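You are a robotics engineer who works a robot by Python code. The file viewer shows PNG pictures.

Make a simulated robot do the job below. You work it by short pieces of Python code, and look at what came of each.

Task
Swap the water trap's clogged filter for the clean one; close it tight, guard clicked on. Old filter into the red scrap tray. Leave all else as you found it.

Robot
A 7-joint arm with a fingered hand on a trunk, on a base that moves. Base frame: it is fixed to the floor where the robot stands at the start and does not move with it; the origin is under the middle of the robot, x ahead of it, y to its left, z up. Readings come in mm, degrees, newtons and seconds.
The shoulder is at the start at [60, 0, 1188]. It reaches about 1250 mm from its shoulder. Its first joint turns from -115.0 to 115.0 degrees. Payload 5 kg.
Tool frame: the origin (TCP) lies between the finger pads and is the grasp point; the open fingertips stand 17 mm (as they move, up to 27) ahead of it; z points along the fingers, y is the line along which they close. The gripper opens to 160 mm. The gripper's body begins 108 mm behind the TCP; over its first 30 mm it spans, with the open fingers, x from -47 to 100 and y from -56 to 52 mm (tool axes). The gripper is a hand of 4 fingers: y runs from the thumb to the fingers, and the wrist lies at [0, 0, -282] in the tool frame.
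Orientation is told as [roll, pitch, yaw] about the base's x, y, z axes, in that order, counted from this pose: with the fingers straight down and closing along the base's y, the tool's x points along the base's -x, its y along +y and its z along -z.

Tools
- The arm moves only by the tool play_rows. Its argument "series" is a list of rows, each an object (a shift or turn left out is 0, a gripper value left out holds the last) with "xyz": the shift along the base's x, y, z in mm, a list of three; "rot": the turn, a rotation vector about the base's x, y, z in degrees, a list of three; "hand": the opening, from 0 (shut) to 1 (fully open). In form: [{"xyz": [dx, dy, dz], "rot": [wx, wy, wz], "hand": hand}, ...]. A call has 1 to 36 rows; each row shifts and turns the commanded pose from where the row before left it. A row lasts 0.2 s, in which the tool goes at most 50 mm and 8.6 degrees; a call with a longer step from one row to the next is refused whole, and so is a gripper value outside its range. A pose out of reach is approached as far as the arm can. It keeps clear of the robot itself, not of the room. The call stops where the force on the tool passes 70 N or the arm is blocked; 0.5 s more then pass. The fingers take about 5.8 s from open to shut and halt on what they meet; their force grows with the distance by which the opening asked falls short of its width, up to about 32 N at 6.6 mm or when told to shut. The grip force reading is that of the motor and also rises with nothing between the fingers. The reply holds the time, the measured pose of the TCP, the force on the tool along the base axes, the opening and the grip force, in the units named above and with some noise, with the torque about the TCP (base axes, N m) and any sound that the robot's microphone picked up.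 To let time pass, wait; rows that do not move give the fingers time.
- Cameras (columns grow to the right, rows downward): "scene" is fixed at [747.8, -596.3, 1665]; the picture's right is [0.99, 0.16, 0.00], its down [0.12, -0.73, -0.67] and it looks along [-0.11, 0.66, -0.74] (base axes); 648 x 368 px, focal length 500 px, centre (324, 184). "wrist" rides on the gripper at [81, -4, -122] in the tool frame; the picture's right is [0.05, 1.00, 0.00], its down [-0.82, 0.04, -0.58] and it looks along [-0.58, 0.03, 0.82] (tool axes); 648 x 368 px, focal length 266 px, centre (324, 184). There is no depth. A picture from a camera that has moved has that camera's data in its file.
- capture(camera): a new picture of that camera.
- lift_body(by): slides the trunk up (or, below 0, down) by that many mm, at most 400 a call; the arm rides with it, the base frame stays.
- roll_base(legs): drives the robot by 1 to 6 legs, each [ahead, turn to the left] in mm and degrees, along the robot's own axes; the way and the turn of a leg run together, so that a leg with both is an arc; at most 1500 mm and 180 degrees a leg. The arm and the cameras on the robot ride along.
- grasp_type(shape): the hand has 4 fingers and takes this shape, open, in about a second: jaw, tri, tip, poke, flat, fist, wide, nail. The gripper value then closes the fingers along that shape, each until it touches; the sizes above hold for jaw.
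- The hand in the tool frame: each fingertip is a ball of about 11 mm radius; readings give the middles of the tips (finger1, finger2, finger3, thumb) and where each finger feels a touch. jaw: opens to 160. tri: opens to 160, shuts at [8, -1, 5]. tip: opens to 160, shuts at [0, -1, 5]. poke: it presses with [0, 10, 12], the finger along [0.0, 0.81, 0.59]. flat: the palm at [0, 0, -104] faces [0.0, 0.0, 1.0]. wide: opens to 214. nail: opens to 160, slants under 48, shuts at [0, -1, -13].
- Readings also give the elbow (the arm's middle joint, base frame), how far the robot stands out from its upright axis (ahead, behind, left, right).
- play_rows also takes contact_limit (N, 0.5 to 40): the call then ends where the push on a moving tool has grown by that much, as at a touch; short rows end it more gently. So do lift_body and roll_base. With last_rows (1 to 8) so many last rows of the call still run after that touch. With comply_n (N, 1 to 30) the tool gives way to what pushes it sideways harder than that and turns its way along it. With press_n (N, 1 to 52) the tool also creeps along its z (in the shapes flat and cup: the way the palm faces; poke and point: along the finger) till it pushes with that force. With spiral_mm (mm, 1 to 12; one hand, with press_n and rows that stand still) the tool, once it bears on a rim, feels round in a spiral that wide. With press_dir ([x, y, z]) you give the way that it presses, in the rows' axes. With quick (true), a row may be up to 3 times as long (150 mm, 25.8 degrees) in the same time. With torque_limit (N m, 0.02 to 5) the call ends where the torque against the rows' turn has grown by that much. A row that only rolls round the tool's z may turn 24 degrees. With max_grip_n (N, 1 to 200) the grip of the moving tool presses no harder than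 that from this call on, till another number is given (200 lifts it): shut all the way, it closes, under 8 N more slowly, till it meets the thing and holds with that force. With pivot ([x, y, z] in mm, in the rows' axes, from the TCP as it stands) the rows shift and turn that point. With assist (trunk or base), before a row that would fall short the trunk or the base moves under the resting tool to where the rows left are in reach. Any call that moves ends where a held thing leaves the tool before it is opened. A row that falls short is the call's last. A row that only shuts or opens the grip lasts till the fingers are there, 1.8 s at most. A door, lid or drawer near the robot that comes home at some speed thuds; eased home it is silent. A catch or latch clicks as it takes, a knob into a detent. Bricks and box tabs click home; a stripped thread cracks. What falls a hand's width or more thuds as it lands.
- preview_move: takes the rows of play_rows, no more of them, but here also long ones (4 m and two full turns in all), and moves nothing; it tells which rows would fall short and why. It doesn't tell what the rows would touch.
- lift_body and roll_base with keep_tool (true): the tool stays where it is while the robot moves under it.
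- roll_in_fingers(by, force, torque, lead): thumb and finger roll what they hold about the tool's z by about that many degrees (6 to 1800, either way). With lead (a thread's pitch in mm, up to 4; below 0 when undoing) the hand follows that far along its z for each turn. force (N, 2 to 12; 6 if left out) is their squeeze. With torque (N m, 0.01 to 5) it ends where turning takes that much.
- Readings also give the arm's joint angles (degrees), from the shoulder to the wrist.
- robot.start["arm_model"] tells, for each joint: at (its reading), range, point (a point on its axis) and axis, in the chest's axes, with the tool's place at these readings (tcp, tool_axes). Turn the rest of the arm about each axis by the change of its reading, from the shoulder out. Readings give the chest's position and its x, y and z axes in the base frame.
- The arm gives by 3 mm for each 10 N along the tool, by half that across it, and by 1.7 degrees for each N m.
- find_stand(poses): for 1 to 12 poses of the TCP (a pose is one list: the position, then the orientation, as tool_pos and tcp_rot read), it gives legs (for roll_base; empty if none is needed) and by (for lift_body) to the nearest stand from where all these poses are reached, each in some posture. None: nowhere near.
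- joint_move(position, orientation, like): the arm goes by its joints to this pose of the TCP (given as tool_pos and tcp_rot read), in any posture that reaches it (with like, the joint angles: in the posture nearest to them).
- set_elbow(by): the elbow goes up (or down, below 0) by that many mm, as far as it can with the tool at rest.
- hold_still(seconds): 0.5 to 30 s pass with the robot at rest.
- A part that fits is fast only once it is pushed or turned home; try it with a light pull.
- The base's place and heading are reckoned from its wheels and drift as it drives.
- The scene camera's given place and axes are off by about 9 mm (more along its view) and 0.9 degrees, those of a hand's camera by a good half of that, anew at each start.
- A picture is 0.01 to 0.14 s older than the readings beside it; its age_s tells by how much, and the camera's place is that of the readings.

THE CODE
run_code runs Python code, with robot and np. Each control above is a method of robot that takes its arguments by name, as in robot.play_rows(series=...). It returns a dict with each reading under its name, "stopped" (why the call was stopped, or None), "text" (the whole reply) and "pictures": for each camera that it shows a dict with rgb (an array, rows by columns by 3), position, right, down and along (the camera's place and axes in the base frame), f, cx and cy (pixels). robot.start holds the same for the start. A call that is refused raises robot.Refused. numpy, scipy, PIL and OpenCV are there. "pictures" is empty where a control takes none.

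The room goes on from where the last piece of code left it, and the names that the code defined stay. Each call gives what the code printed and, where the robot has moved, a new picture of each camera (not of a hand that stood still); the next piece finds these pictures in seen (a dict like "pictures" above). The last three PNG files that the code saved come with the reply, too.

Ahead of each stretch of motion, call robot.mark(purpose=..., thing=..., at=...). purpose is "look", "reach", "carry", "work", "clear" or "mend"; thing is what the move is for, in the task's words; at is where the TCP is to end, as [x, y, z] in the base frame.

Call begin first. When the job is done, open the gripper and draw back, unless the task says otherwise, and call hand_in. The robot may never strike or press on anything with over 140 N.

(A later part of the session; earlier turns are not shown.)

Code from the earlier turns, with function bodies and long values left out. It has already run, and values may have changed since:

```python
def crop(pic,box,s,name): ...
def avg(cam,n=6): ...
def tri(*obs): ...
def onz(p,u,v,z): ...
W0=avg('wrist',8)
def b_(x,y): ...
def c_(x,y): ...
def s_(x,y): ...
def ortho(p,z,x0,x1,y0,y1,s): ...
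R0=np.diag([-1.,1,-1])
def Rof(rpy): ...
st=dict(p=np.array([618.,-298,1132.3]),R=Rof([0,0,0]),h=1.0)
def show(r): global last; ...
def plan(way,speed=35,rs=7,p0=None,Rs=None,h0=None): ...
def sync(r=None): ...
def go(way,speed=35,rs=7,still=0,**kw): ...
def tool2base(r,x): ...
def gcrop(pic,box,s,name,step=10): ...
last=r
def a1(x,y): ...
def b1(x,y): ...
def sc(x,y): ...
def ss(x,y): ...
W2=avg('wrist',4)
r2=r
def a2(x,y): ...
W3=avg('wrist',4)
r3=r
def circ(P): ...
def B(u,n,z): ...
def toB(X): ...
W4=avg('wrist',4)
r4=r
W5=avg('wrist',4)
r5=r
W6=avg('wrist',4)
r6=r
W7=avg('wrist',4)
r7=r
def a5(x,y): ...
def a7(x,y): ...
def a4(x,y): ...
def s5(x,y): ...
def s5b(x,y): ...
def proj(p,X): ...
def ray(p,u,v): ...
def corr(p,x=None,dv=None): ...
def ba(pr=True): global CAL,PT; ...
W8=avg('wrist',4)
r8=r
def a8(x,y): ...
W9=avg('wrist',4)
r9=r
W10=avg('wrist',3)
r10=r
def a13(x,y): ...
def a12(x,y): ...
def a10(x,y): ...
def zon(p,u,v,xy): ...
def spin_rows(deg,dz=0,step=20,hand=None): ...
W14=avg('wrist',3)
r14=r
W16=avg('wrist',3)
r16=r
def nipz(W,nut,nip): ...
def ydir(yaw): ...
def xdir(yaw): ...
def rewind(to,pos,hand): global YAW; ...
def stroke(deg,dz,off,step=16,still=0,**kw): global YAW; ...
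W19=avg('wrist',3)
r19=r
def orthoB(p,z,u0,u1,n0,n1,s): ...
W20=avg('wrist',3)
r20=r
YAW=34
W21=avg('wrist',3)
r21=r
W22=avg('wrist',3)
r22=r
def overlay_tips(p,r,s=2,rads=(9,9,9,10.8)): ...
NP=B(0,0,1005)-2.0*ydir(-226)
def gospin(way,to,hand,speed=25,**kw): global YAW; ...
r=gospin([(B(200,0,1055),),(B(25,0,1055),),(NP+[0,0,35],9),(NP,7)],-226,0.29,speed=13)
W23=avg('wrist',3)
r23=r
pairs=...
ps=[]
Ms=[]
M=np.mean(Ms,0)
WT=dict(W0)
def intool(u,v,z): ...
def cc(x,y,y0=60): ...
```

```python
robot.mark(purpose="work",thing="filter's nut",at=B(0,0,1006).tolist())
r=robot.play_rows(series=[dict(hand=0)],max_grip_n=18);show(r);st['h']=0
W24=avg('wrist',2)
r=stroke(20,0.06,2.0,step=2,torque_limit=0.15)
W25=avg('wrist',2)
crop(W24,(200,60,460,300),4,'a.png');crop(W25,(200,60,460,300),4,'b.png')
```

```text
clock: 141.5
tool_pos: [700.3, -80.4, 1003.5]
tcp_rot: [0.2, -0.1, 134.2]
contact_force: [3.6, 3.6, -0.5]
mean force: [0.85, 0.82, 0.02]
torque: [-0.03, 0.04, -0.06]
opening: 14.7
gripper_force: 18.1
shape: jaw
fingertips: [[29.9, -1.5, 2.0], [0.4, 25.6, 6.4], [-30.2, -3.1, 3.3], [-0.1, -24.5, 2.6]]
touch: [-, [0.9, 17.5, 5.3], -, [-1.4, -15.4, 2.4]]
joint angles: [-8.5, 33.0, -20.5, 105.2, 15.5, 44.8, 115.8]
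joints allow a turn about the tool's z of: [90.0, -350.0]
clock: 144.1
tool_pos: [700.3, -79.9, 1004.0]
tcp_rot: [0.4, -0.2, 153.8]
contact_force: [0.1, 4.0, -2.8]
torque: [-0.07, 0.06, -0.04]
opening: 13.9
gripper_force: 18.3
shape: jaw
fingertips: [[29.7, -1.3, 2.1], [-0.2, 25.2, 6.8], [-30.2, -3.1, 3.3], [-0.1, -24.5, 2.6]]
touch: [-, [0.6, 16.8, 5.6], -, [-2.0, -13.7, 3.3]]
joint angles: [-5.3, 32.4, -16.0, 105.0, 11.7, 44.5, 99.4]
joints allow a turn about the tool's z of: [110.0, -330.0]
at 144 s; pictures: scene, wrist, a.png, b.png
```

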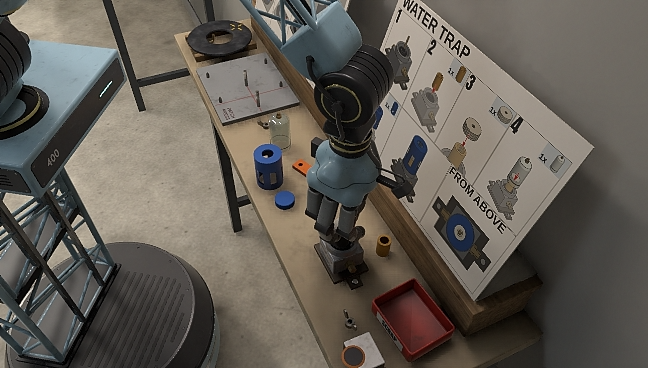

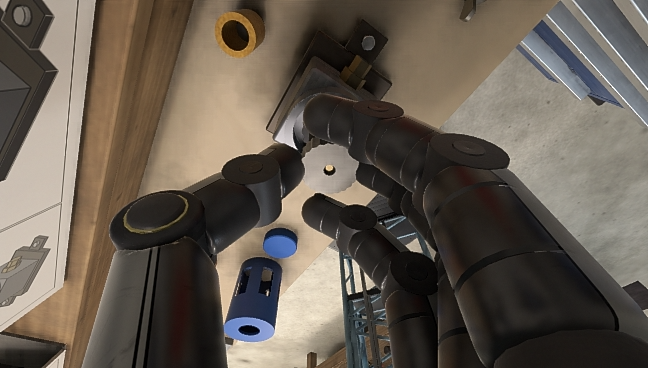

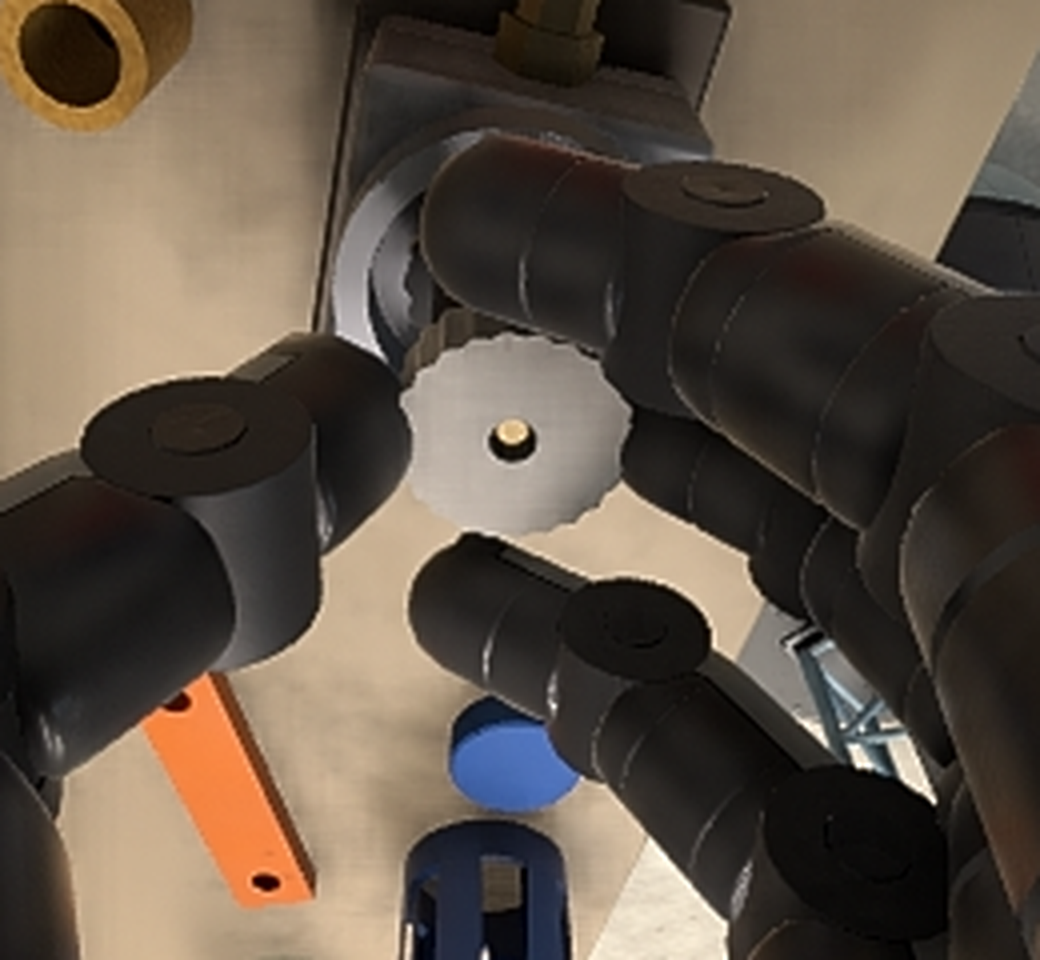

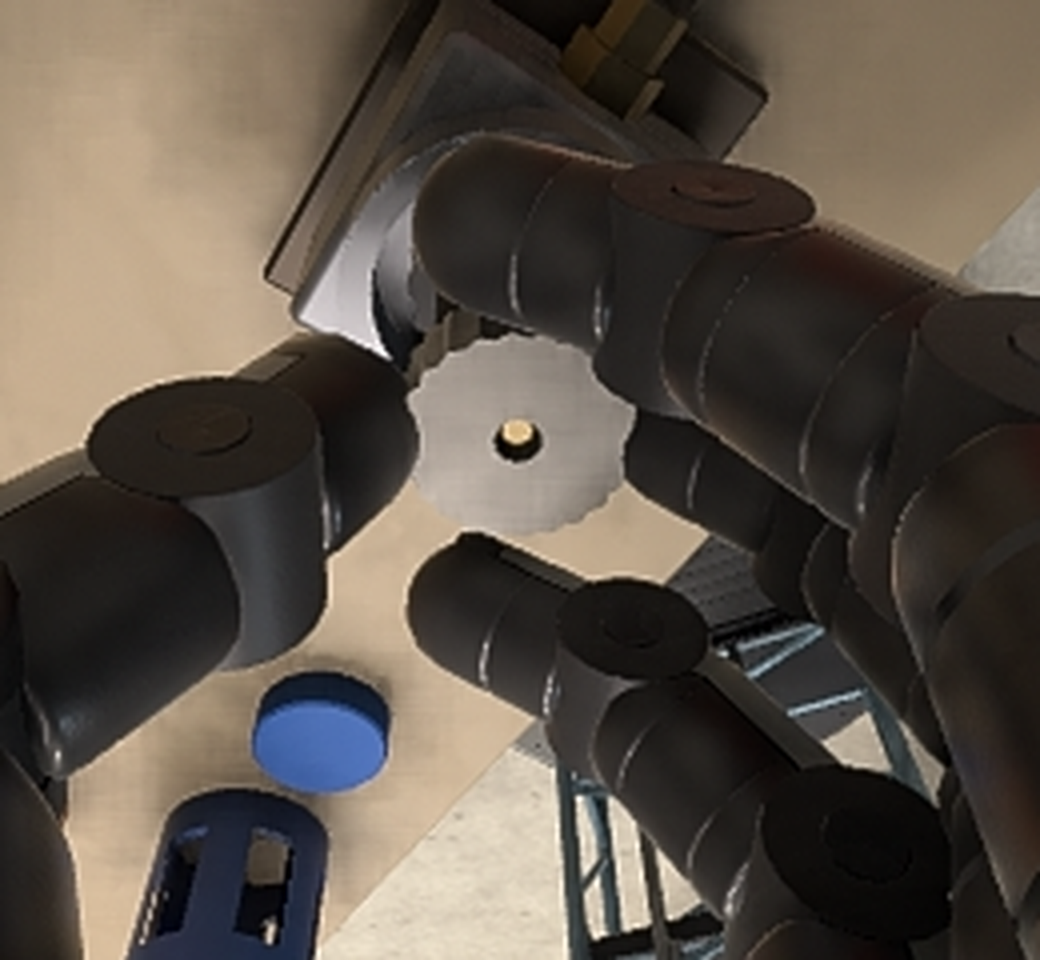

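```python
r=stroke(270,1.1,1.8,torque_limit=0.4,still=2)
W26=avg('wrist',3)
crop(W25,(295,135,365,205),12,'a.png');crop(W26,(295,135,365,205),12,'b.png')
```

```text
clock: 148.2
tool_pos: [701.2, -83.0, 1005.1]
tcp_rot: [-0.1, -0.4, 64.6]
contact_force: [4.7, 0.7, 0.2]
mean force: [3.74, 2.13, -0.04]
torque: [0.02, 0.05, -0.03]
opening: 10.6
gripper_force: 18.1
shape: jaw
fingertips: [[29.3, -4.6, 1.9], [-0.2, 25.2, 6.8], [-29.7, -4.6, 3.0], [-0.9, -23.0, 3.9]]
touch: [-, [0.9, 18.2, 7.8], -, [-0.7, -13.9, 3.9]]
joint angles: [43.7, 41.8, 49.8, 105.0, -39.5, 52.2, -130.2]
joints allow a turn about the tool's z of: [360.0, -60.0]
at 148 s; pictures: scene, wrist, a.png, b.png
```

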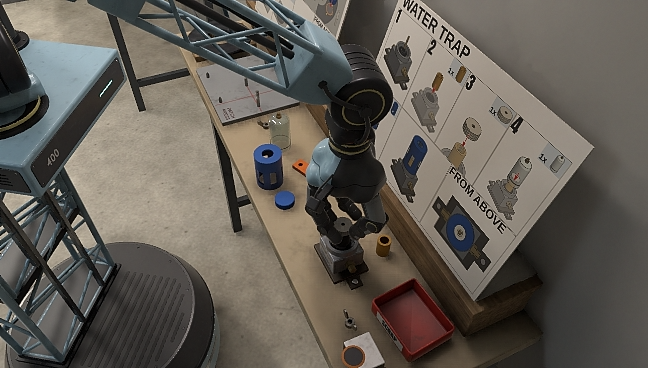

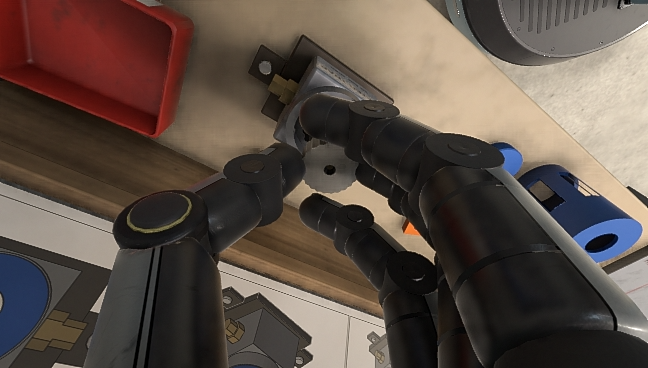

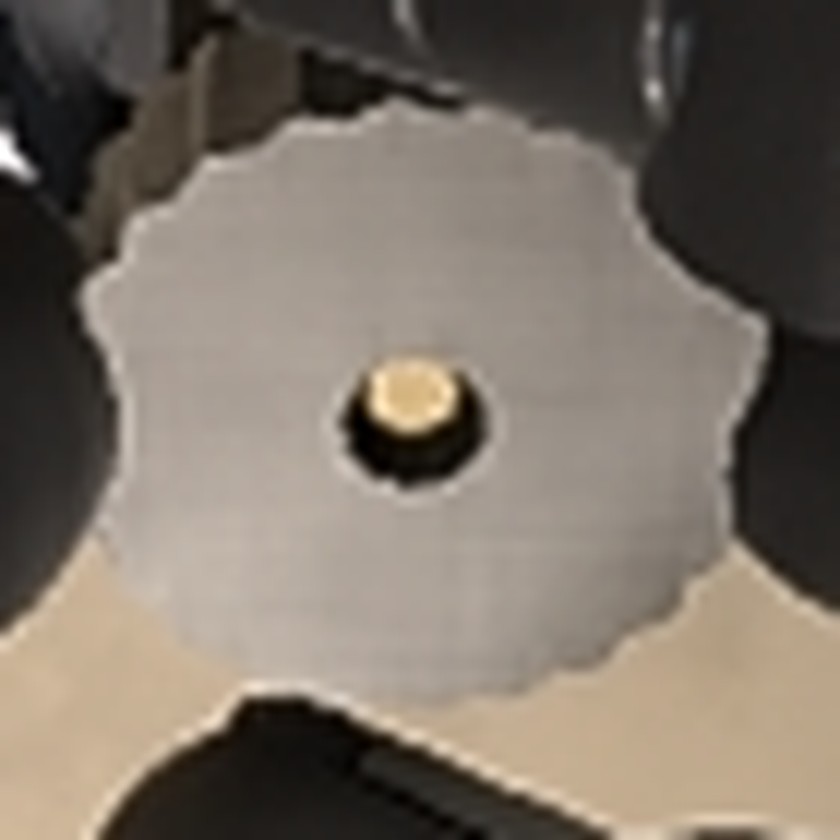

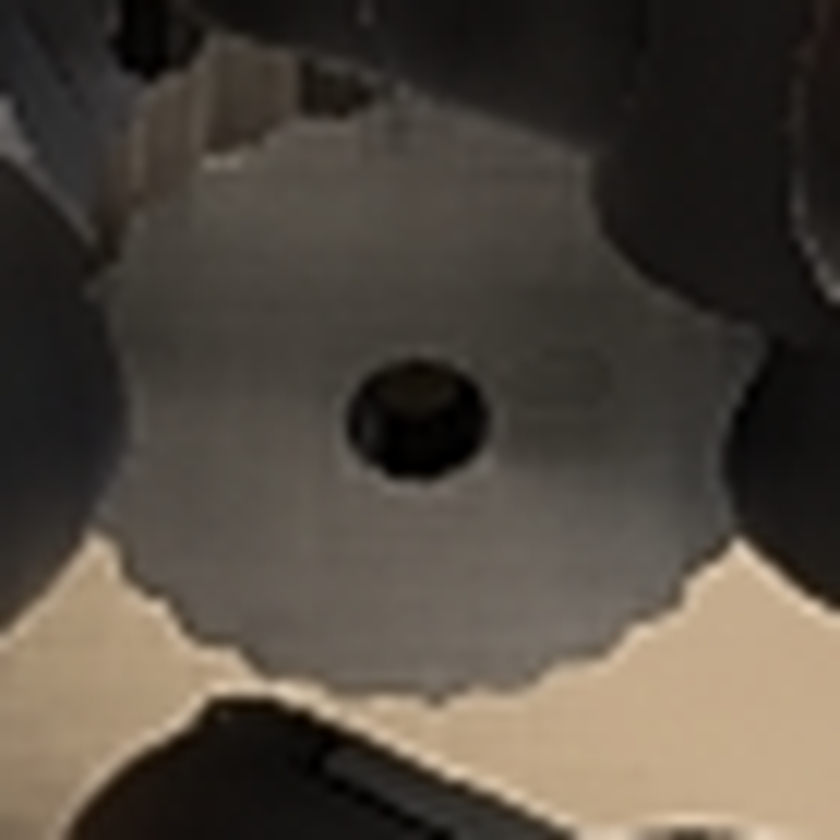

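```python
C0=np.array([699.6,-82.2])
print(st['p'],YAW)
r=rewind(-226,B(0,0,1006.2)-1.8*ydir(-226),0.28)
r=robot.play_rows(series=[dict(hand=0.07)],max_grip_n=14);show(r)
W27=avg('wrist',2)
r=stroke(290,2.4,1.8,torque_limit=0.4,still=2)
W28=avg('wrist',3)
crop(W27,(295,135,365,205),12,'a.png');crop(W28,(295,135,365,205),12,'b.png')
```

```text
[ 700.90550351  -83.20930925 1006.16      ] 64
clock: 154.0
tool_pos: [702.1, -82.0, 1007.2]
tcp_rot: [0.0, 0.1, 134.0]
contact_force: [0.3, 0.6, -0.5]
torque: [-0.03, 0.06, -0.02]
opening: 45.6
gripper_force: 0.2
shape: jaw
fingertips: [[29.7, 32.4, 6.3], [-0.7, 32.8, 6.4], [-29.6, 33.1, 7.1], [0.1, -36.7, 3.3]]
joint angles: [-9.0, 32.9, -21.2, 105.0, 16.1, 44.9, 115.5]
joints allow a turn about the tool's z of: [90.0, -350.0]
clock: 155.5
tool_pos: [700.8, -81.6, 1006.9]
tcp_rot: [-0.1, 0.0, 134.1]
contact_force: [2.4, 1.7, -0.1]
mean force: [0.29, 0.37, 0.42]
torque: [-0.06, 0.05, -0.03]
opening: 18.6
gripper_force: 13.8
shape: jaw
fingertips: [[29.9, 12.6, 3.9], [-0.2, 26.1, 7.2], [-30.8, 10.2, 4.0], [-0.4, -22.9, 4.2]]
touch: [-, [1.1, 18.1, 7.3], -, [-0.8, -12.8, 4.5]]
joint angles: [-8.9, 32.9, -21.0, 105.0, 16.1, 45.0, 115.3]
joints allow a turn about the tool's z of: [90.0, -350.0]
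clock: 160.1
tool_pos: [701.7, -83.5, 1007.6]
tcp_rot: [0.2, -0.2, 64.4]
contact_force: [1.4, -2.0, -0.9]
mean force: [1.52, -1.34, -0.45]
torque: [0.01, 0.07, -0.02]
opening: 18.7
gripper_force: 14.0
shape: jaw
fingertips: [[28.6, 11.4, 3.7], [-0.2, 26.1, 7.2], [-30.8, 10.2, 4.0], [-0.4, -22.9, 4.2]]
touch: [-, [0.3, 18.4, 6.7], -, [-1.1, -13.2, 3.9]]
joint angles: [43.1, 41.3, 49.0, 104.7, -38.6, 52.3, -130.6]
joints allow a turn about the tool's z of: [360.0, -60.0]
at 160 s; pictures: scene, wrist, a.png, b.png
```

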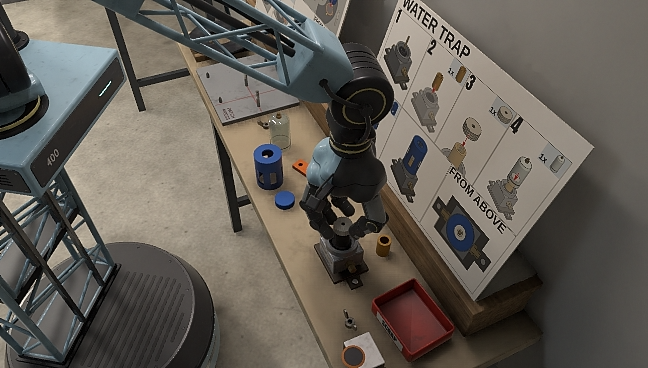

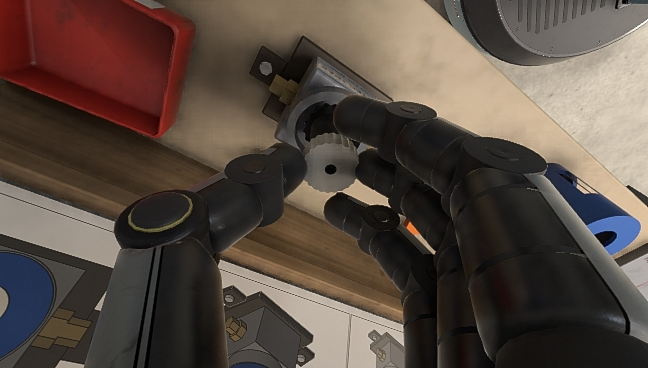

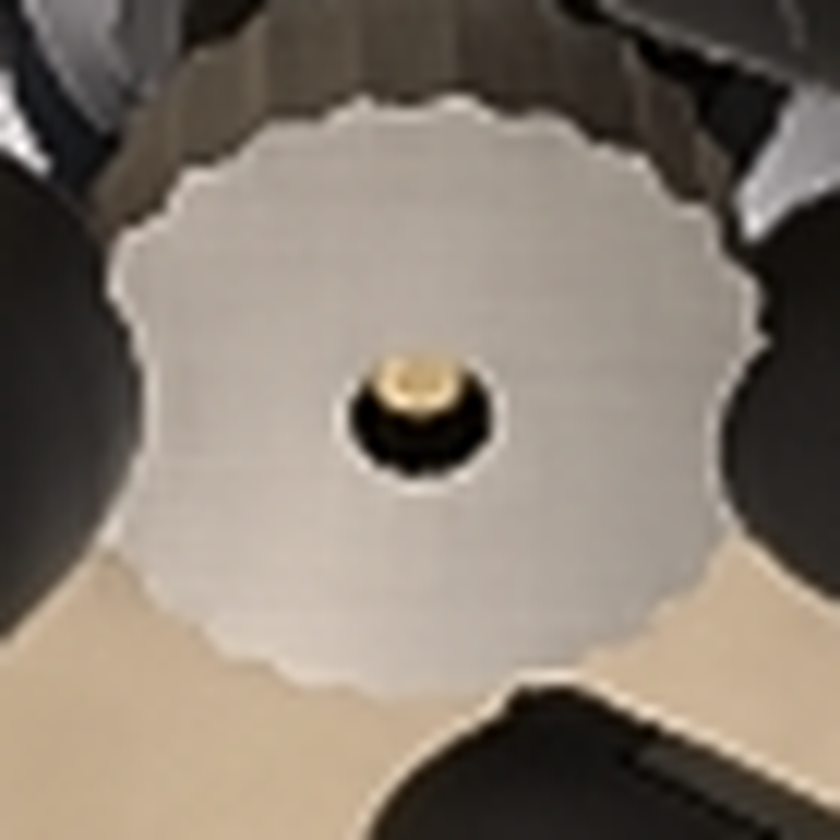

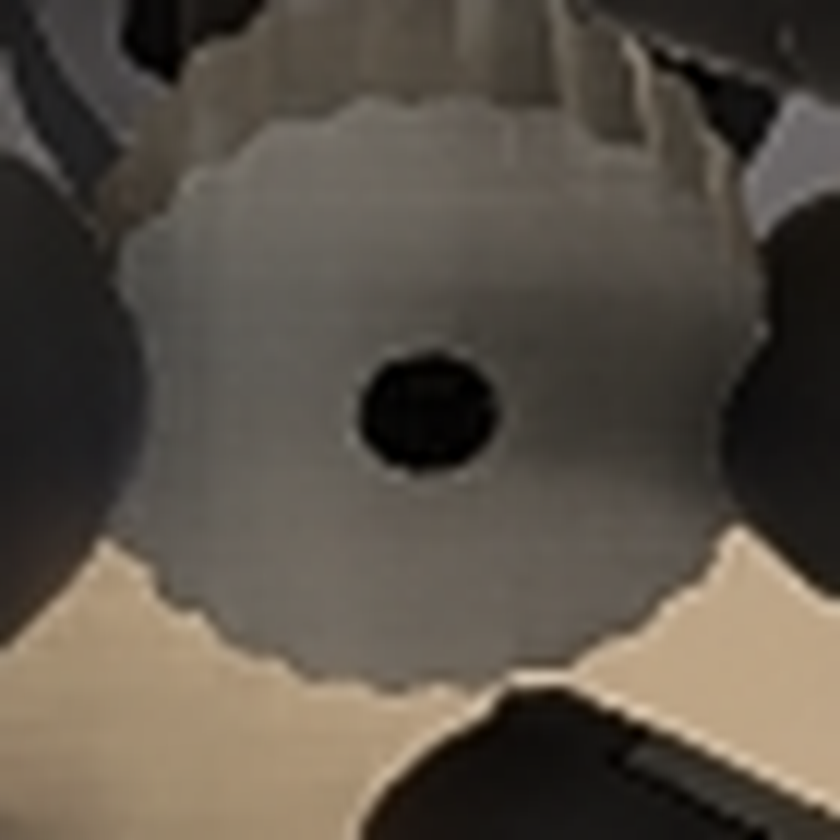

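```python
p_before=st['p'].copy();print(p_before)
r=robot.play_rows(series=[dict(xyz=[0,0,1])]*5+[dict(xyz=[0,0,3])]*5,contact_limit=3.5);show(r)
W29=avg('wrist',3);S29=avg('scene',4)
crop(W29,(295,135,365,205),12,'a.png');crop(S29,(310,195,400,295),9,'b.png')
```

```text
[ 701.21782928  -82.98906806 1008.6       ]
clock: 161.4
tool_pos: [701.5, -83.6, 1007.9]
tcp_rot: [0.2, -0.2, 64.2]
contact_force: [2.1, 0.0, -0.1]
torque: [0.04, 0.04, 0.0]
opening: 17.8
gripper_force: 13.6
shape: jaw
fingertips: [[28.6, 11.4, 3.7], [0.0, 25.4, 7.5], [-30.8, 10.2, 4.0], [-0.4, -22.9, 4.2]]
touch: [-, [1.1, 18.2, 7.8], -, [-1.3, -13.5, 4.0]]
joint angles: [43.1, 41.2, 48.9, 104.7, -38.5, 52.3, -130.5]
joints allow a turn about the tool's z of: [360.0, -60.0]
stopped in row 4: the force on the tool changed by as much as was asked; the commanded pose now lies on the row's line, as far along as the tool got
at 161 s; pictures: scene, wrist, a.png, b.png
```

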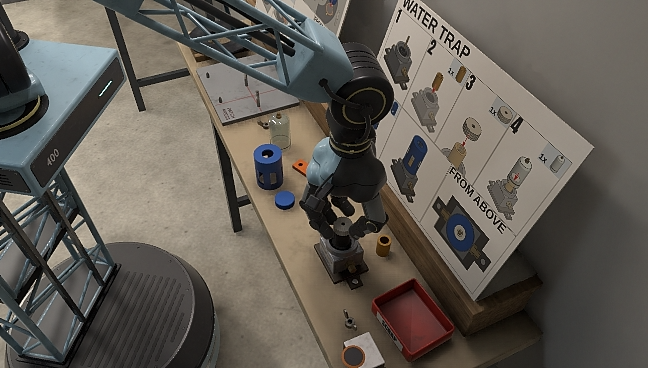

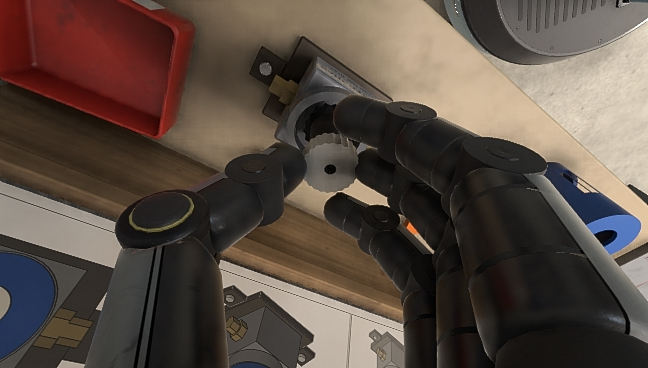

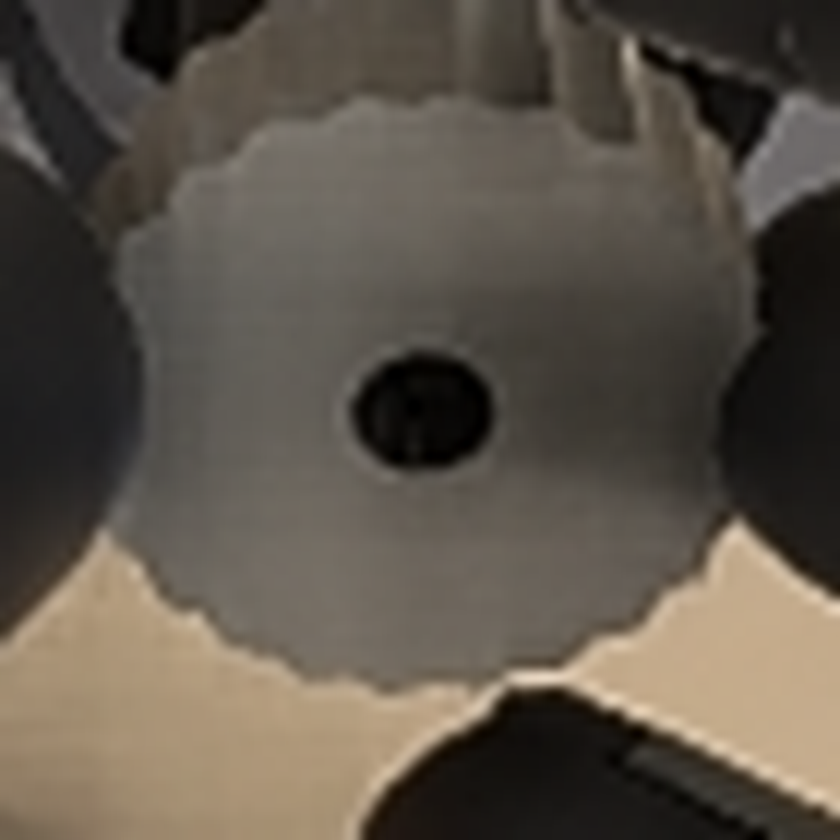

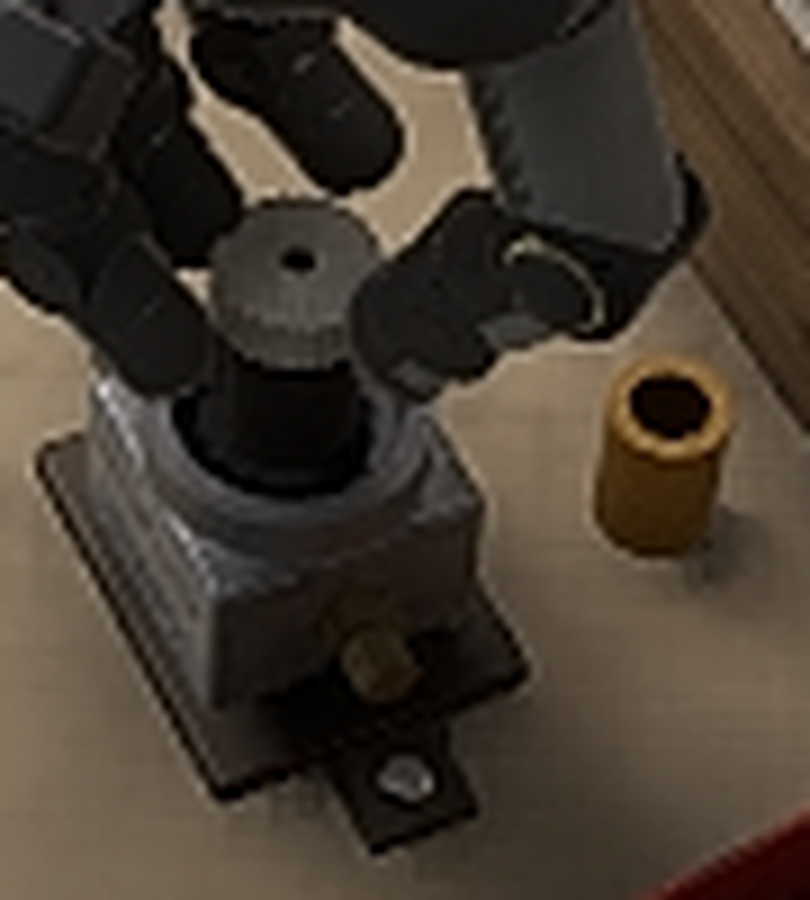

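```python
def cmdpos(r=None):
    r=r or last
    t=robot.preview_move(series=[dict()])['text'];F=np.array(eval(t.split('(base frame):')[1].strip().split('\n')[0]))
    return (F-np.array([st['R'].as_matrix()@R0@np.array(x) for x in r['fingertips']])).mean(0)
cp=cmdpos();print(cp,st['p']);st['p'][2]=cp[2]
r=rewind(-226,B(0,0,1007.0)-2*ydir(-226),0.28)
r=robot.play_rows(series=[dict(hand=0.07)],max_grip_n=14);show(r)
W30=avg('wrist',2)
r=stroke(290,3.6,2.0,torque_limit=0.4,still=2)
W31=avg('wrist',3)
crop(W30,(295,135,365,205),12,'a.png');crop(W31,(295,135,365,205),12,'b.png')
```

```text
[ 699.88029288  -82.97540229 1008.85      ] [ 701.21782928  -82.98906806 1008.6       ]
clock: 166.1
tool_pos: [699.8, -80.4, 1007.2]
tcp_rot: [-0.2, -0.2, 133.8]
contact_force: [0.4, 0.2, 0.2]
torque: [0.03, -0.01, -0.04]
opening: 44.5
gripper_force: 0.1
shape: jaw
fingertips: [[29.9, 31.7, 6.5], [0.8, 33.2, 6.5], [-30.1, 32.8, 5.4], [0.0, -34.7, 3.9]]
joint angles: [-9.4, 32.9, -21.9, 105.1, 17.0, 45.2, 114.9]
joints allow a turn about the tool's z of: [90.0, -350.0]
clock: 167.5
tool_pos: [701.6, -80.4, 1006.5]
tcp_rot: [-0.1, -0.1, 134.2]
contact_force: [2.9, 0.7, 0.0]
mean force: [0.72, 0.5, 0.12]
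torque: [-0.04, 0.04, -0.05]
opening: 25.4
gripper_force: 14.4
shape: jaw
fingertips: [[29.7, 17.6, 3.8], [-0.5, 24.9, 6.2], [-29.3, 16.8, 4.5], [0.5, -24.6, 3.3]]
touch: [-, [0.0, 17.2, 6.5], -, [0.4, -12.2, 2.5]]
joint angles: [-9.4, 33.0, -21.8, 105.0, 16.9, 45.1, 114.7]
joints allow a turn about the tool's z of: [90.0, -350.0]
clock: 171.9
tool_pos: [701.1, -82.5, 1009.7]
tcp_rot: [0.4, -0.2, 64.1]
contact_force: [2.5, 1.6, -5.4]
mean force: [2.0, 1.16, -5.72]
torque: [0.03, 0.01, -0.03]
opening: 17.6
gripper_force: 13.6
shape: jaw
fingertips: [[30.3, 13.4, 4.2], [0.4, 26.3, 7.6], [-30.7, 13.3, 3.5], [0.2, -23.1, 4.0]]
touch: [-, [-0.2, 17.9, 8.5], -, [0.0, -12.9, 3.6]]
joint angles: [42.8, 41.1, 48.5, 104.5, -37.9, 52.5, -130.9]
joints allow a turn about the tool's z of: [360.0, -60.0]
at 172 s; pictures: scene, wrist, a.png, b.png
```

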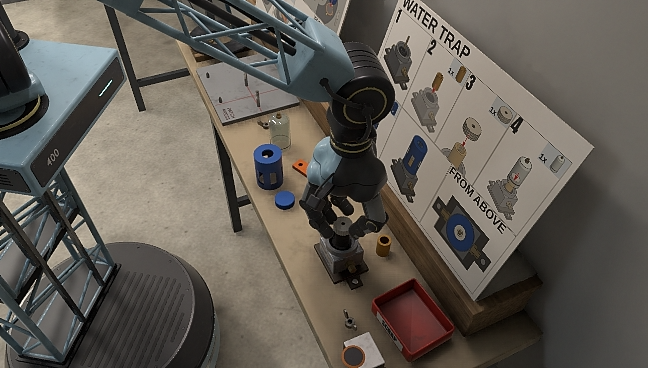

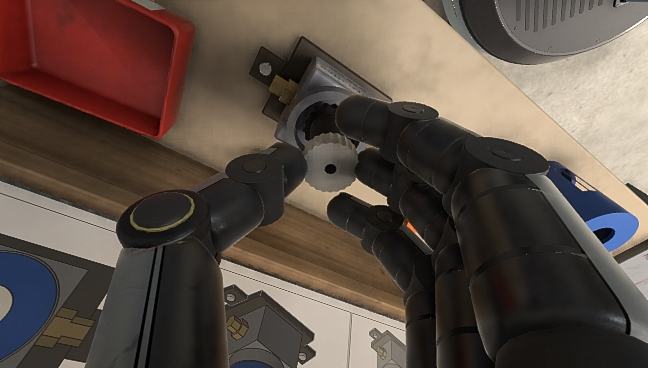

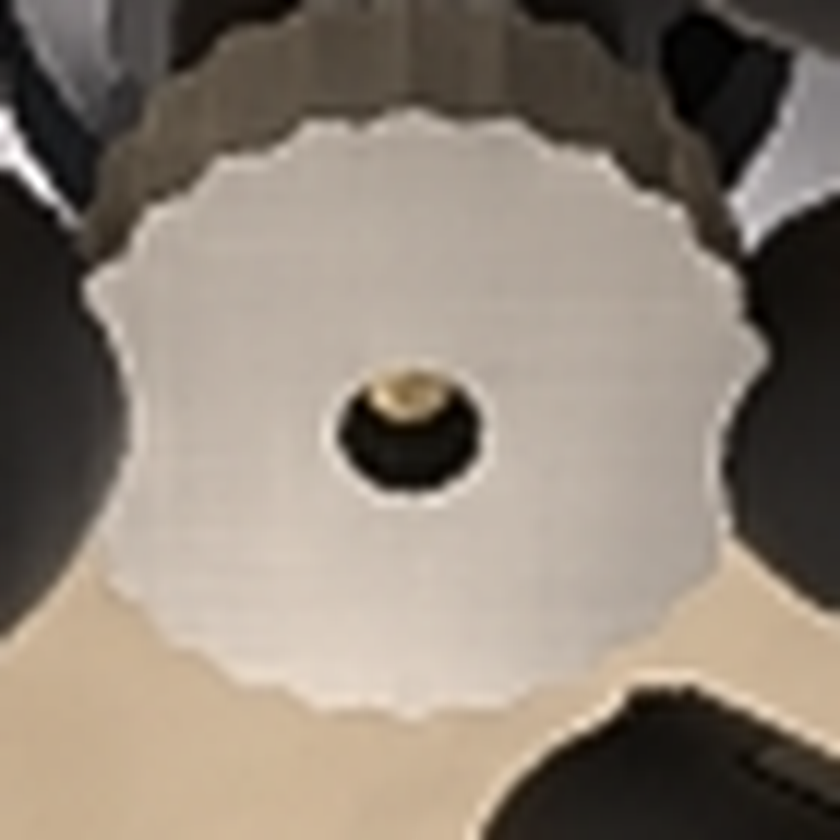

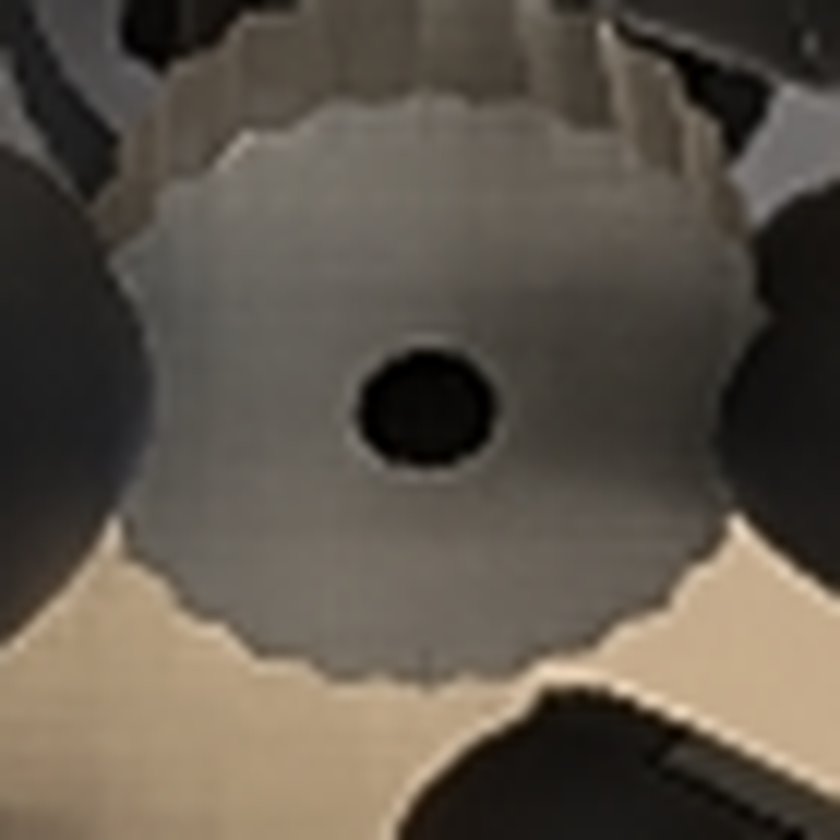

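```python
nut_turned=870;z=1008.0
for i in range(2):
    r=rewind(-226,B(0,0,z)-2*ydir(-226),0.28)
    r=robot.play_rows(series=[dict(hand=0.07)],max_grip_n=14);show(r)
    Wa=avg('wrist',2)
    if r['gripper_force']<8:break
    r=stroke(290,3.3,2.0,torque_limit=0.4,still=2);nut_turned+=290;z+=1.0
    if r['stopped'] or r['mean force'][2]>-1.5:break
W32=avg('wrist',3);S32=avg('scene',4);r32=r;print(nut_turned)
crop(Wa,(295,135,365,205),12,'a.png');crop(W32,(295,135,365,205),12,'b.png');crop(S32,(310,195,400,295),9,'c.png')
```

```text
clock: 177.0
tool_pos: [701.1, -79.9, 1008.3]
tcp_rot: [-0.1, -0.2, 133.8]
contact_force: [0.7, 0.0, -0.4]
torque: [0.02, 0.02, 0.01]
opening: 45.4
gripper_force: 0.1
shape: jaw
fingertips: [[30.4, 33.8, 6.3], [-0.2, 32.3, 5.6], [-30.6, 33.1, 6.7], [0.5, -34.8, 4.3]]
joint angles: [-9.3, 32.9, -21.5, 105.0, 16.7, 45.3, 115.2]
joints allow a turn about the tool's z of: [90.0, -350.0]
clock: 178.6
tool_pos: [702.4, -80.3, 1007.4]
tcp_rot: [0.0, -0.2, 134.2]
contact_force: [2.2, 0.8, 0.3]
mean force: [-0.09, -0.09, 0.29]
torque: [0.0, 0.03, -0.01]
opening: 25.5
gripper_force: 13.7
shape: jaw
fingertips: [[30.4, 17.1, 4.0], [-0.3, 26.9, 7.1], [-30.7, 17.2, 4.2], [-0.7, -22.4, 3.1]]
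touch: [-, [0.4, 17.6, 6.9], -, [0.4, -12.0, 2.3]]
joint angles: [-9.3, 33.0, -21.5, 104.9, 16.5, 45.3, 115.1]
joints allow a turn about the tool's z of: [90.0, -350.0]
clock: 183.3
tool_pos: [704.3, -82.7, 1011.7]
tcp_rot: [0.0, -0.1, 64.3]
contact_force: [2.4, -0.1, -0.4]
mean force: [2.14, -1.31, -0.22]
torque: [-0.03, 0.03, 0.0]
opening: 20.3
gripper_force: 13.9
shape: jaw
fingertips: [[30.2, 14.4, 4.0], [0.0, 26.0, 7.6], [-30.4, 14.2, 4.6], [-0.7, -22.4, 3.1]]
touch: [-, [-0.1, 18.5, 6.6], -, [0.1, -12.0, 4.4]]
joint angles: [42.6, 40.7, 48.3, 104.7, -38.0, 52.1, -130.9]
joints allow a turn about the tool's z of: [360.0, -60.0]
1160
at 183 s; pictures: scene, wrist, a.png, b.png, c.png
```

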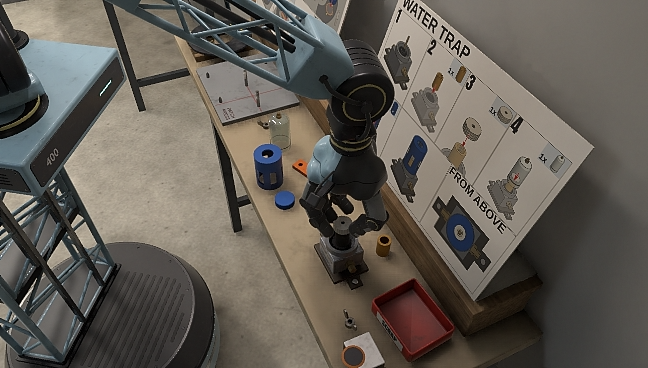

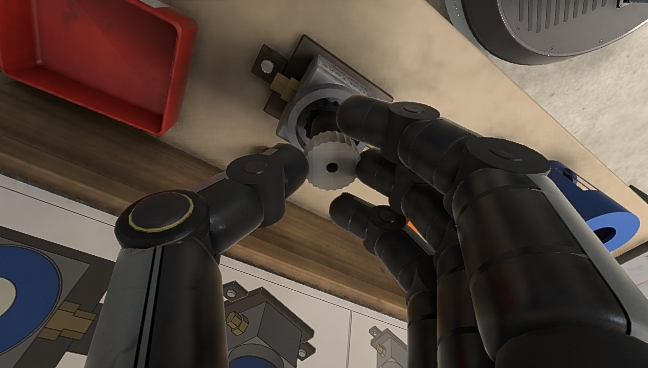

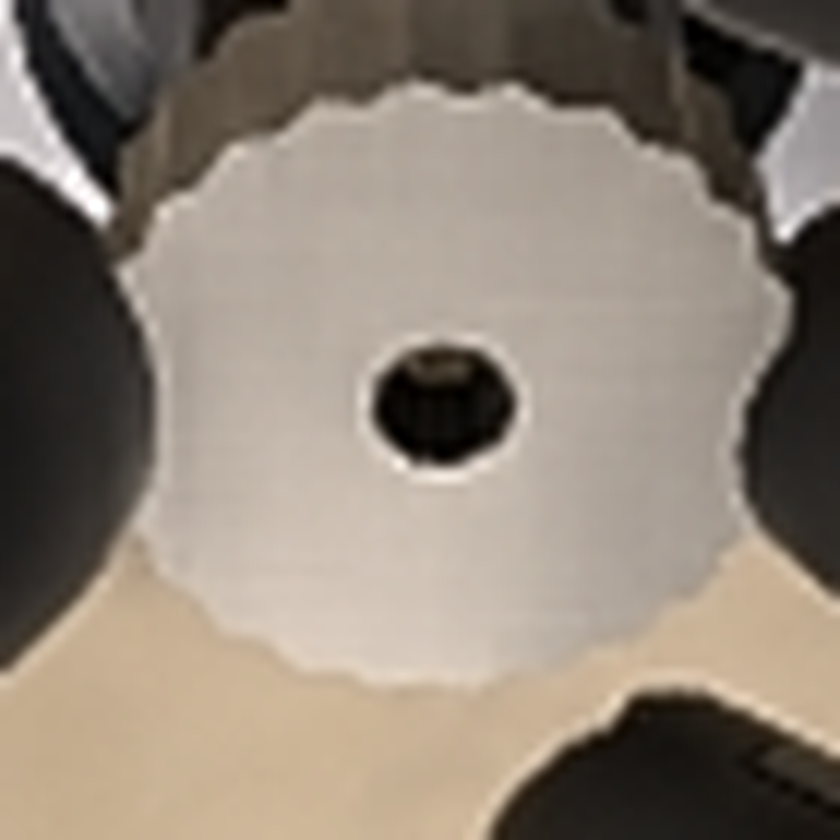

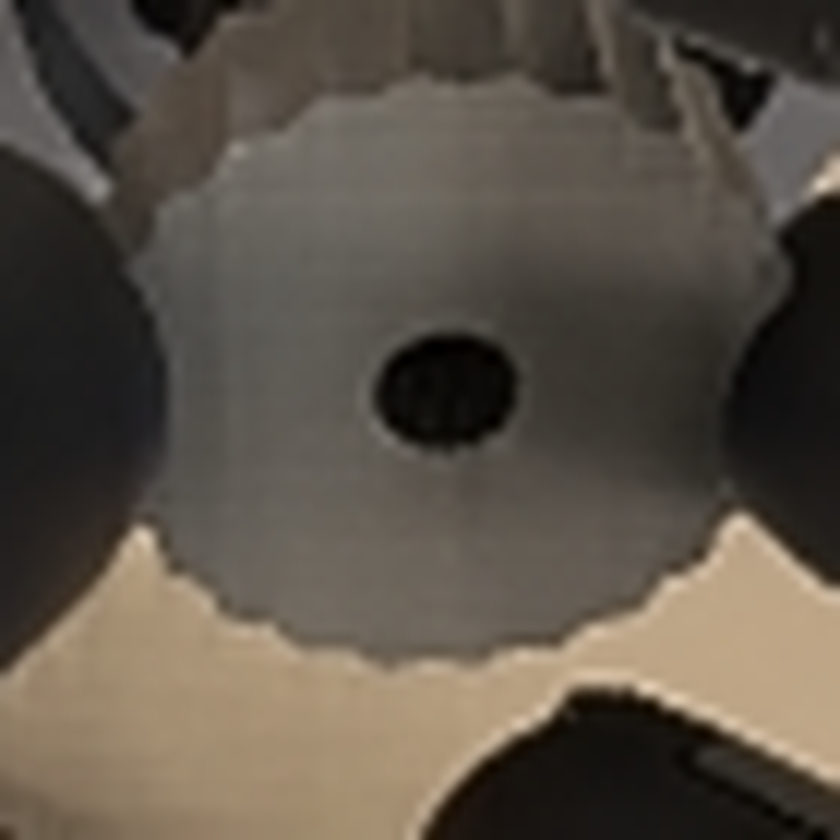

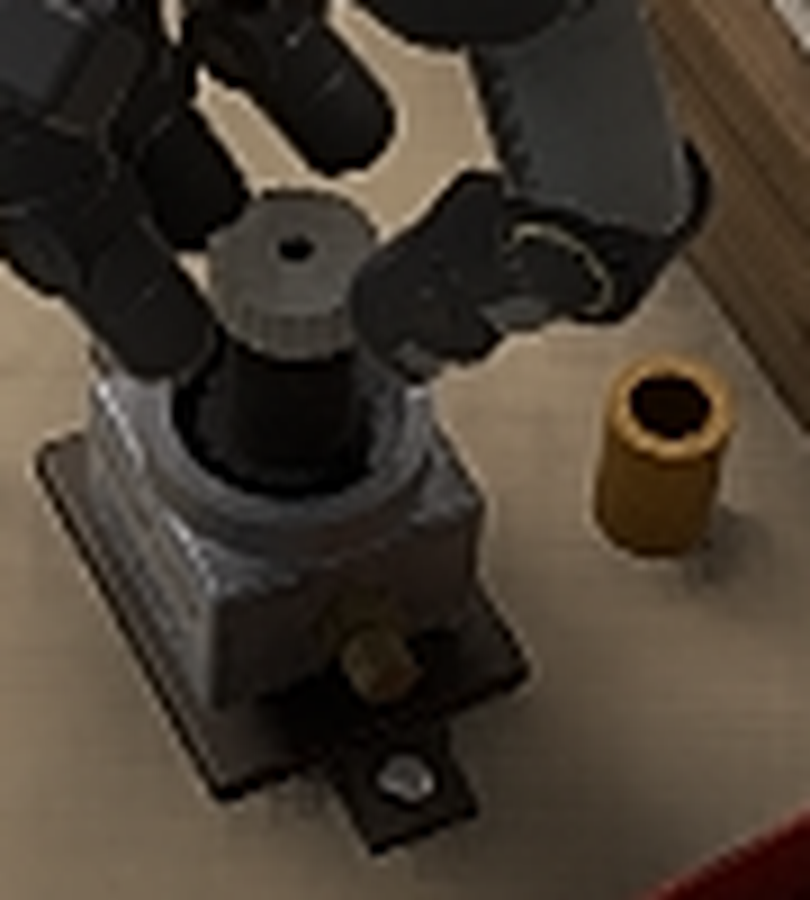

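```python
NB=B(106,-28,919)
robot.mark(purpose="carry",thing="filter's nut",at=NB.tolist())
r=go([(st['p']+[1,-0.5,5],None,0.07,1.5),(st['p']+[1,-0.5,24],None,0.07,4)],contact_limit=4)
W33=avg('wrist',3);S33=avg('scene',4);r33=r
crop(W33,(270,90,390,210),8,'a.png');crop(S33,(310,180,400,280),9,'c.png')
```

```text
clock: 185.8
tool_pos: [701.5, -82.7, 1037.3]
tcp_rot: [-0.1, -0.1, 64.0]
contact_force: [-0.2, 0.4, 0.0]
torque: [0.03, -0.02, -0.06]
opening: 19.2
gripper_force: 14.3
shape: jaw
fingertips: [[30.0, 12.8, 3.6], [0.1, 26.2, 8.1], [-30.3, 12.6, 3.8], [0.3, -22.0, 2.8]]
touch: [-, [0.6, 19.2, 7.0], -, [-0.3, -11.4, 4.0]]
joint angles: [43.5, 39.0, 49.6, 104.0, -36.2, 54.2, -132.1]
joints allow a turn about the tool's z of: [360.0, -60.0]
at 186 s; pictures: scene, wrist, a.png, c.png
```

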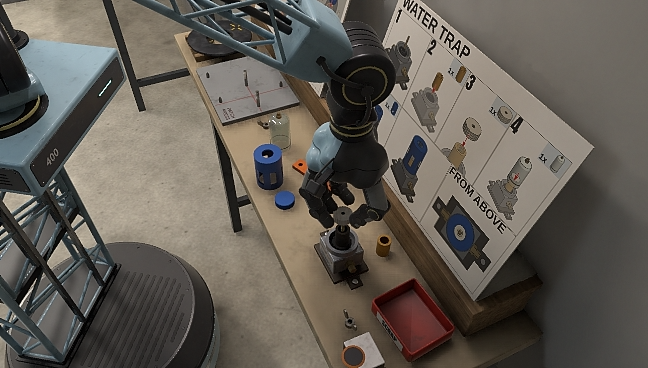

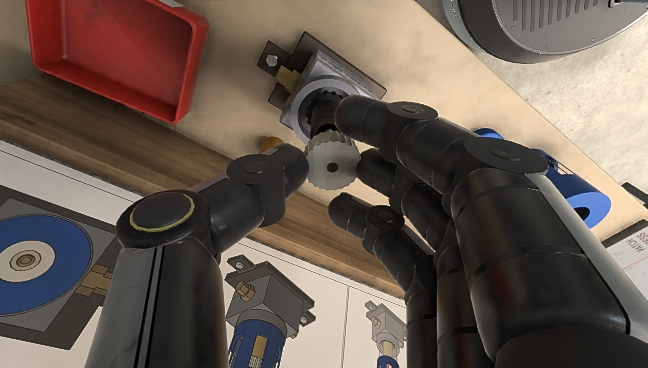

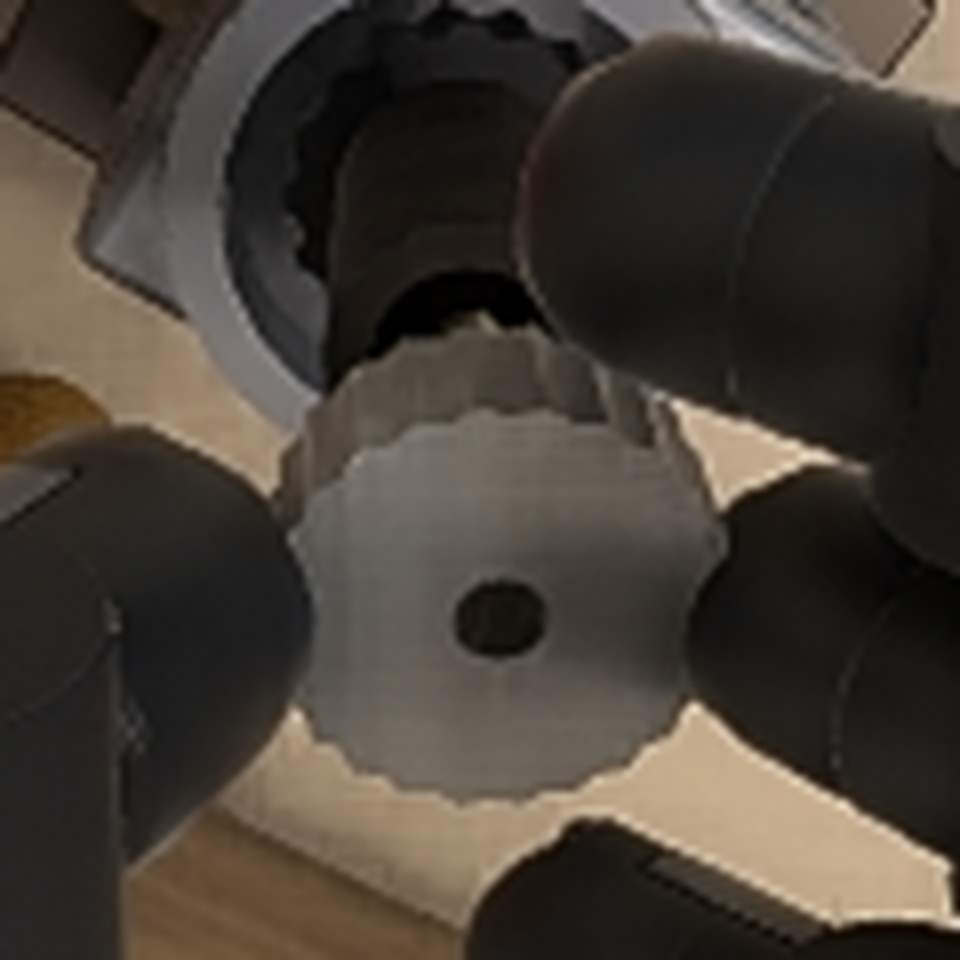

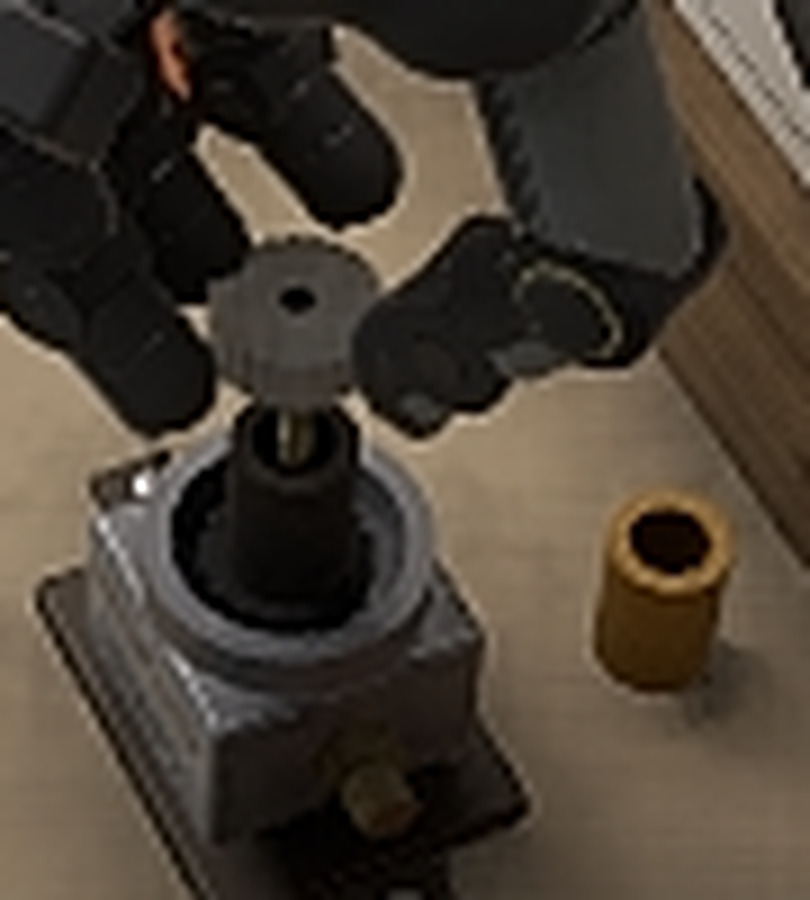

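```python
NB=B(101,-16,921)
robot.mark(purpose="carry",thing="filter's nut",at=NB.tolist())
r=go([(B(60,-8,1037),(0,0,72),0.07),(B(98,-16,1000),(0,0,80),0.07),(B(101,-16,938),None,0.07,20)],speed=26);YAW=80
r=go([(B(101,-16,912),None,0.07)],speed=2,contact_limit=2.5)
W34=avg('wrist',3);S34=avg('scene',4);r34=r
crop(W34,(230,70,440,250),5,'a.png');crop(S34,(260,170,360,270),9,'c.png')
```

```text
clock: 188.0
tool_pos: [629.1, -8.1, 937.5]
tcp_rot: [0.3, -0.1, 79.9]
contact_force: [0.3, -0.2, 0.2]
torque: [0.01, 0.0, -0.04]
opening: 19.2
gripper_force: 14.6
shape: jaw
fingertips: [[30.0, 12.8, 3.6], [0.1, 26.2, 8.1], [-30.3, 12.6, 3.8], [0.3, -22.0, 2.8]]
touch: [-, [0.0, 19.0, 7.3], -, [0.1, -12.3, 4.2]]
joint angles: [37.8, 41.2, 46.7, 117.8, -46.2, 41.3, -130.9]
joints allow a turn about the tool's z of: [360.0, -60.0]
clock: 190.9
tool_pos: [628.3, -6.1, 918.4]
tcp_rot: [0.3, -0.1, 79.9]
contact_force: [0.0, -0.1, 1.0]
torque: [0.03, 0.05, 0.01]
opening: 19.1
gripper_force: 14.2
shape: jaw
fingertips: [[30.0, 12.8, 3.6], [0.3, 26.0, 7.2], [-30.3, 12.6, 3.8], [0.3, -22.0, 2.8]]
touch: [-, [-0.2, 19.2, 7.9], -, [0.0, -11.5, 4.2]]
joint angles: [36.9, 42.7, 45.7, 117.9, -48.3, 40.4, -129.2]
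joints allow a turn about the tool's z of: [360.0, -60.0]
stopped in row 12: the force on the tool changed by as much as was asked; the commanded pose now lies on the row's line, as far along as the tool got
at 191 s; pictures: scene, wrist, a.png, c.png
```

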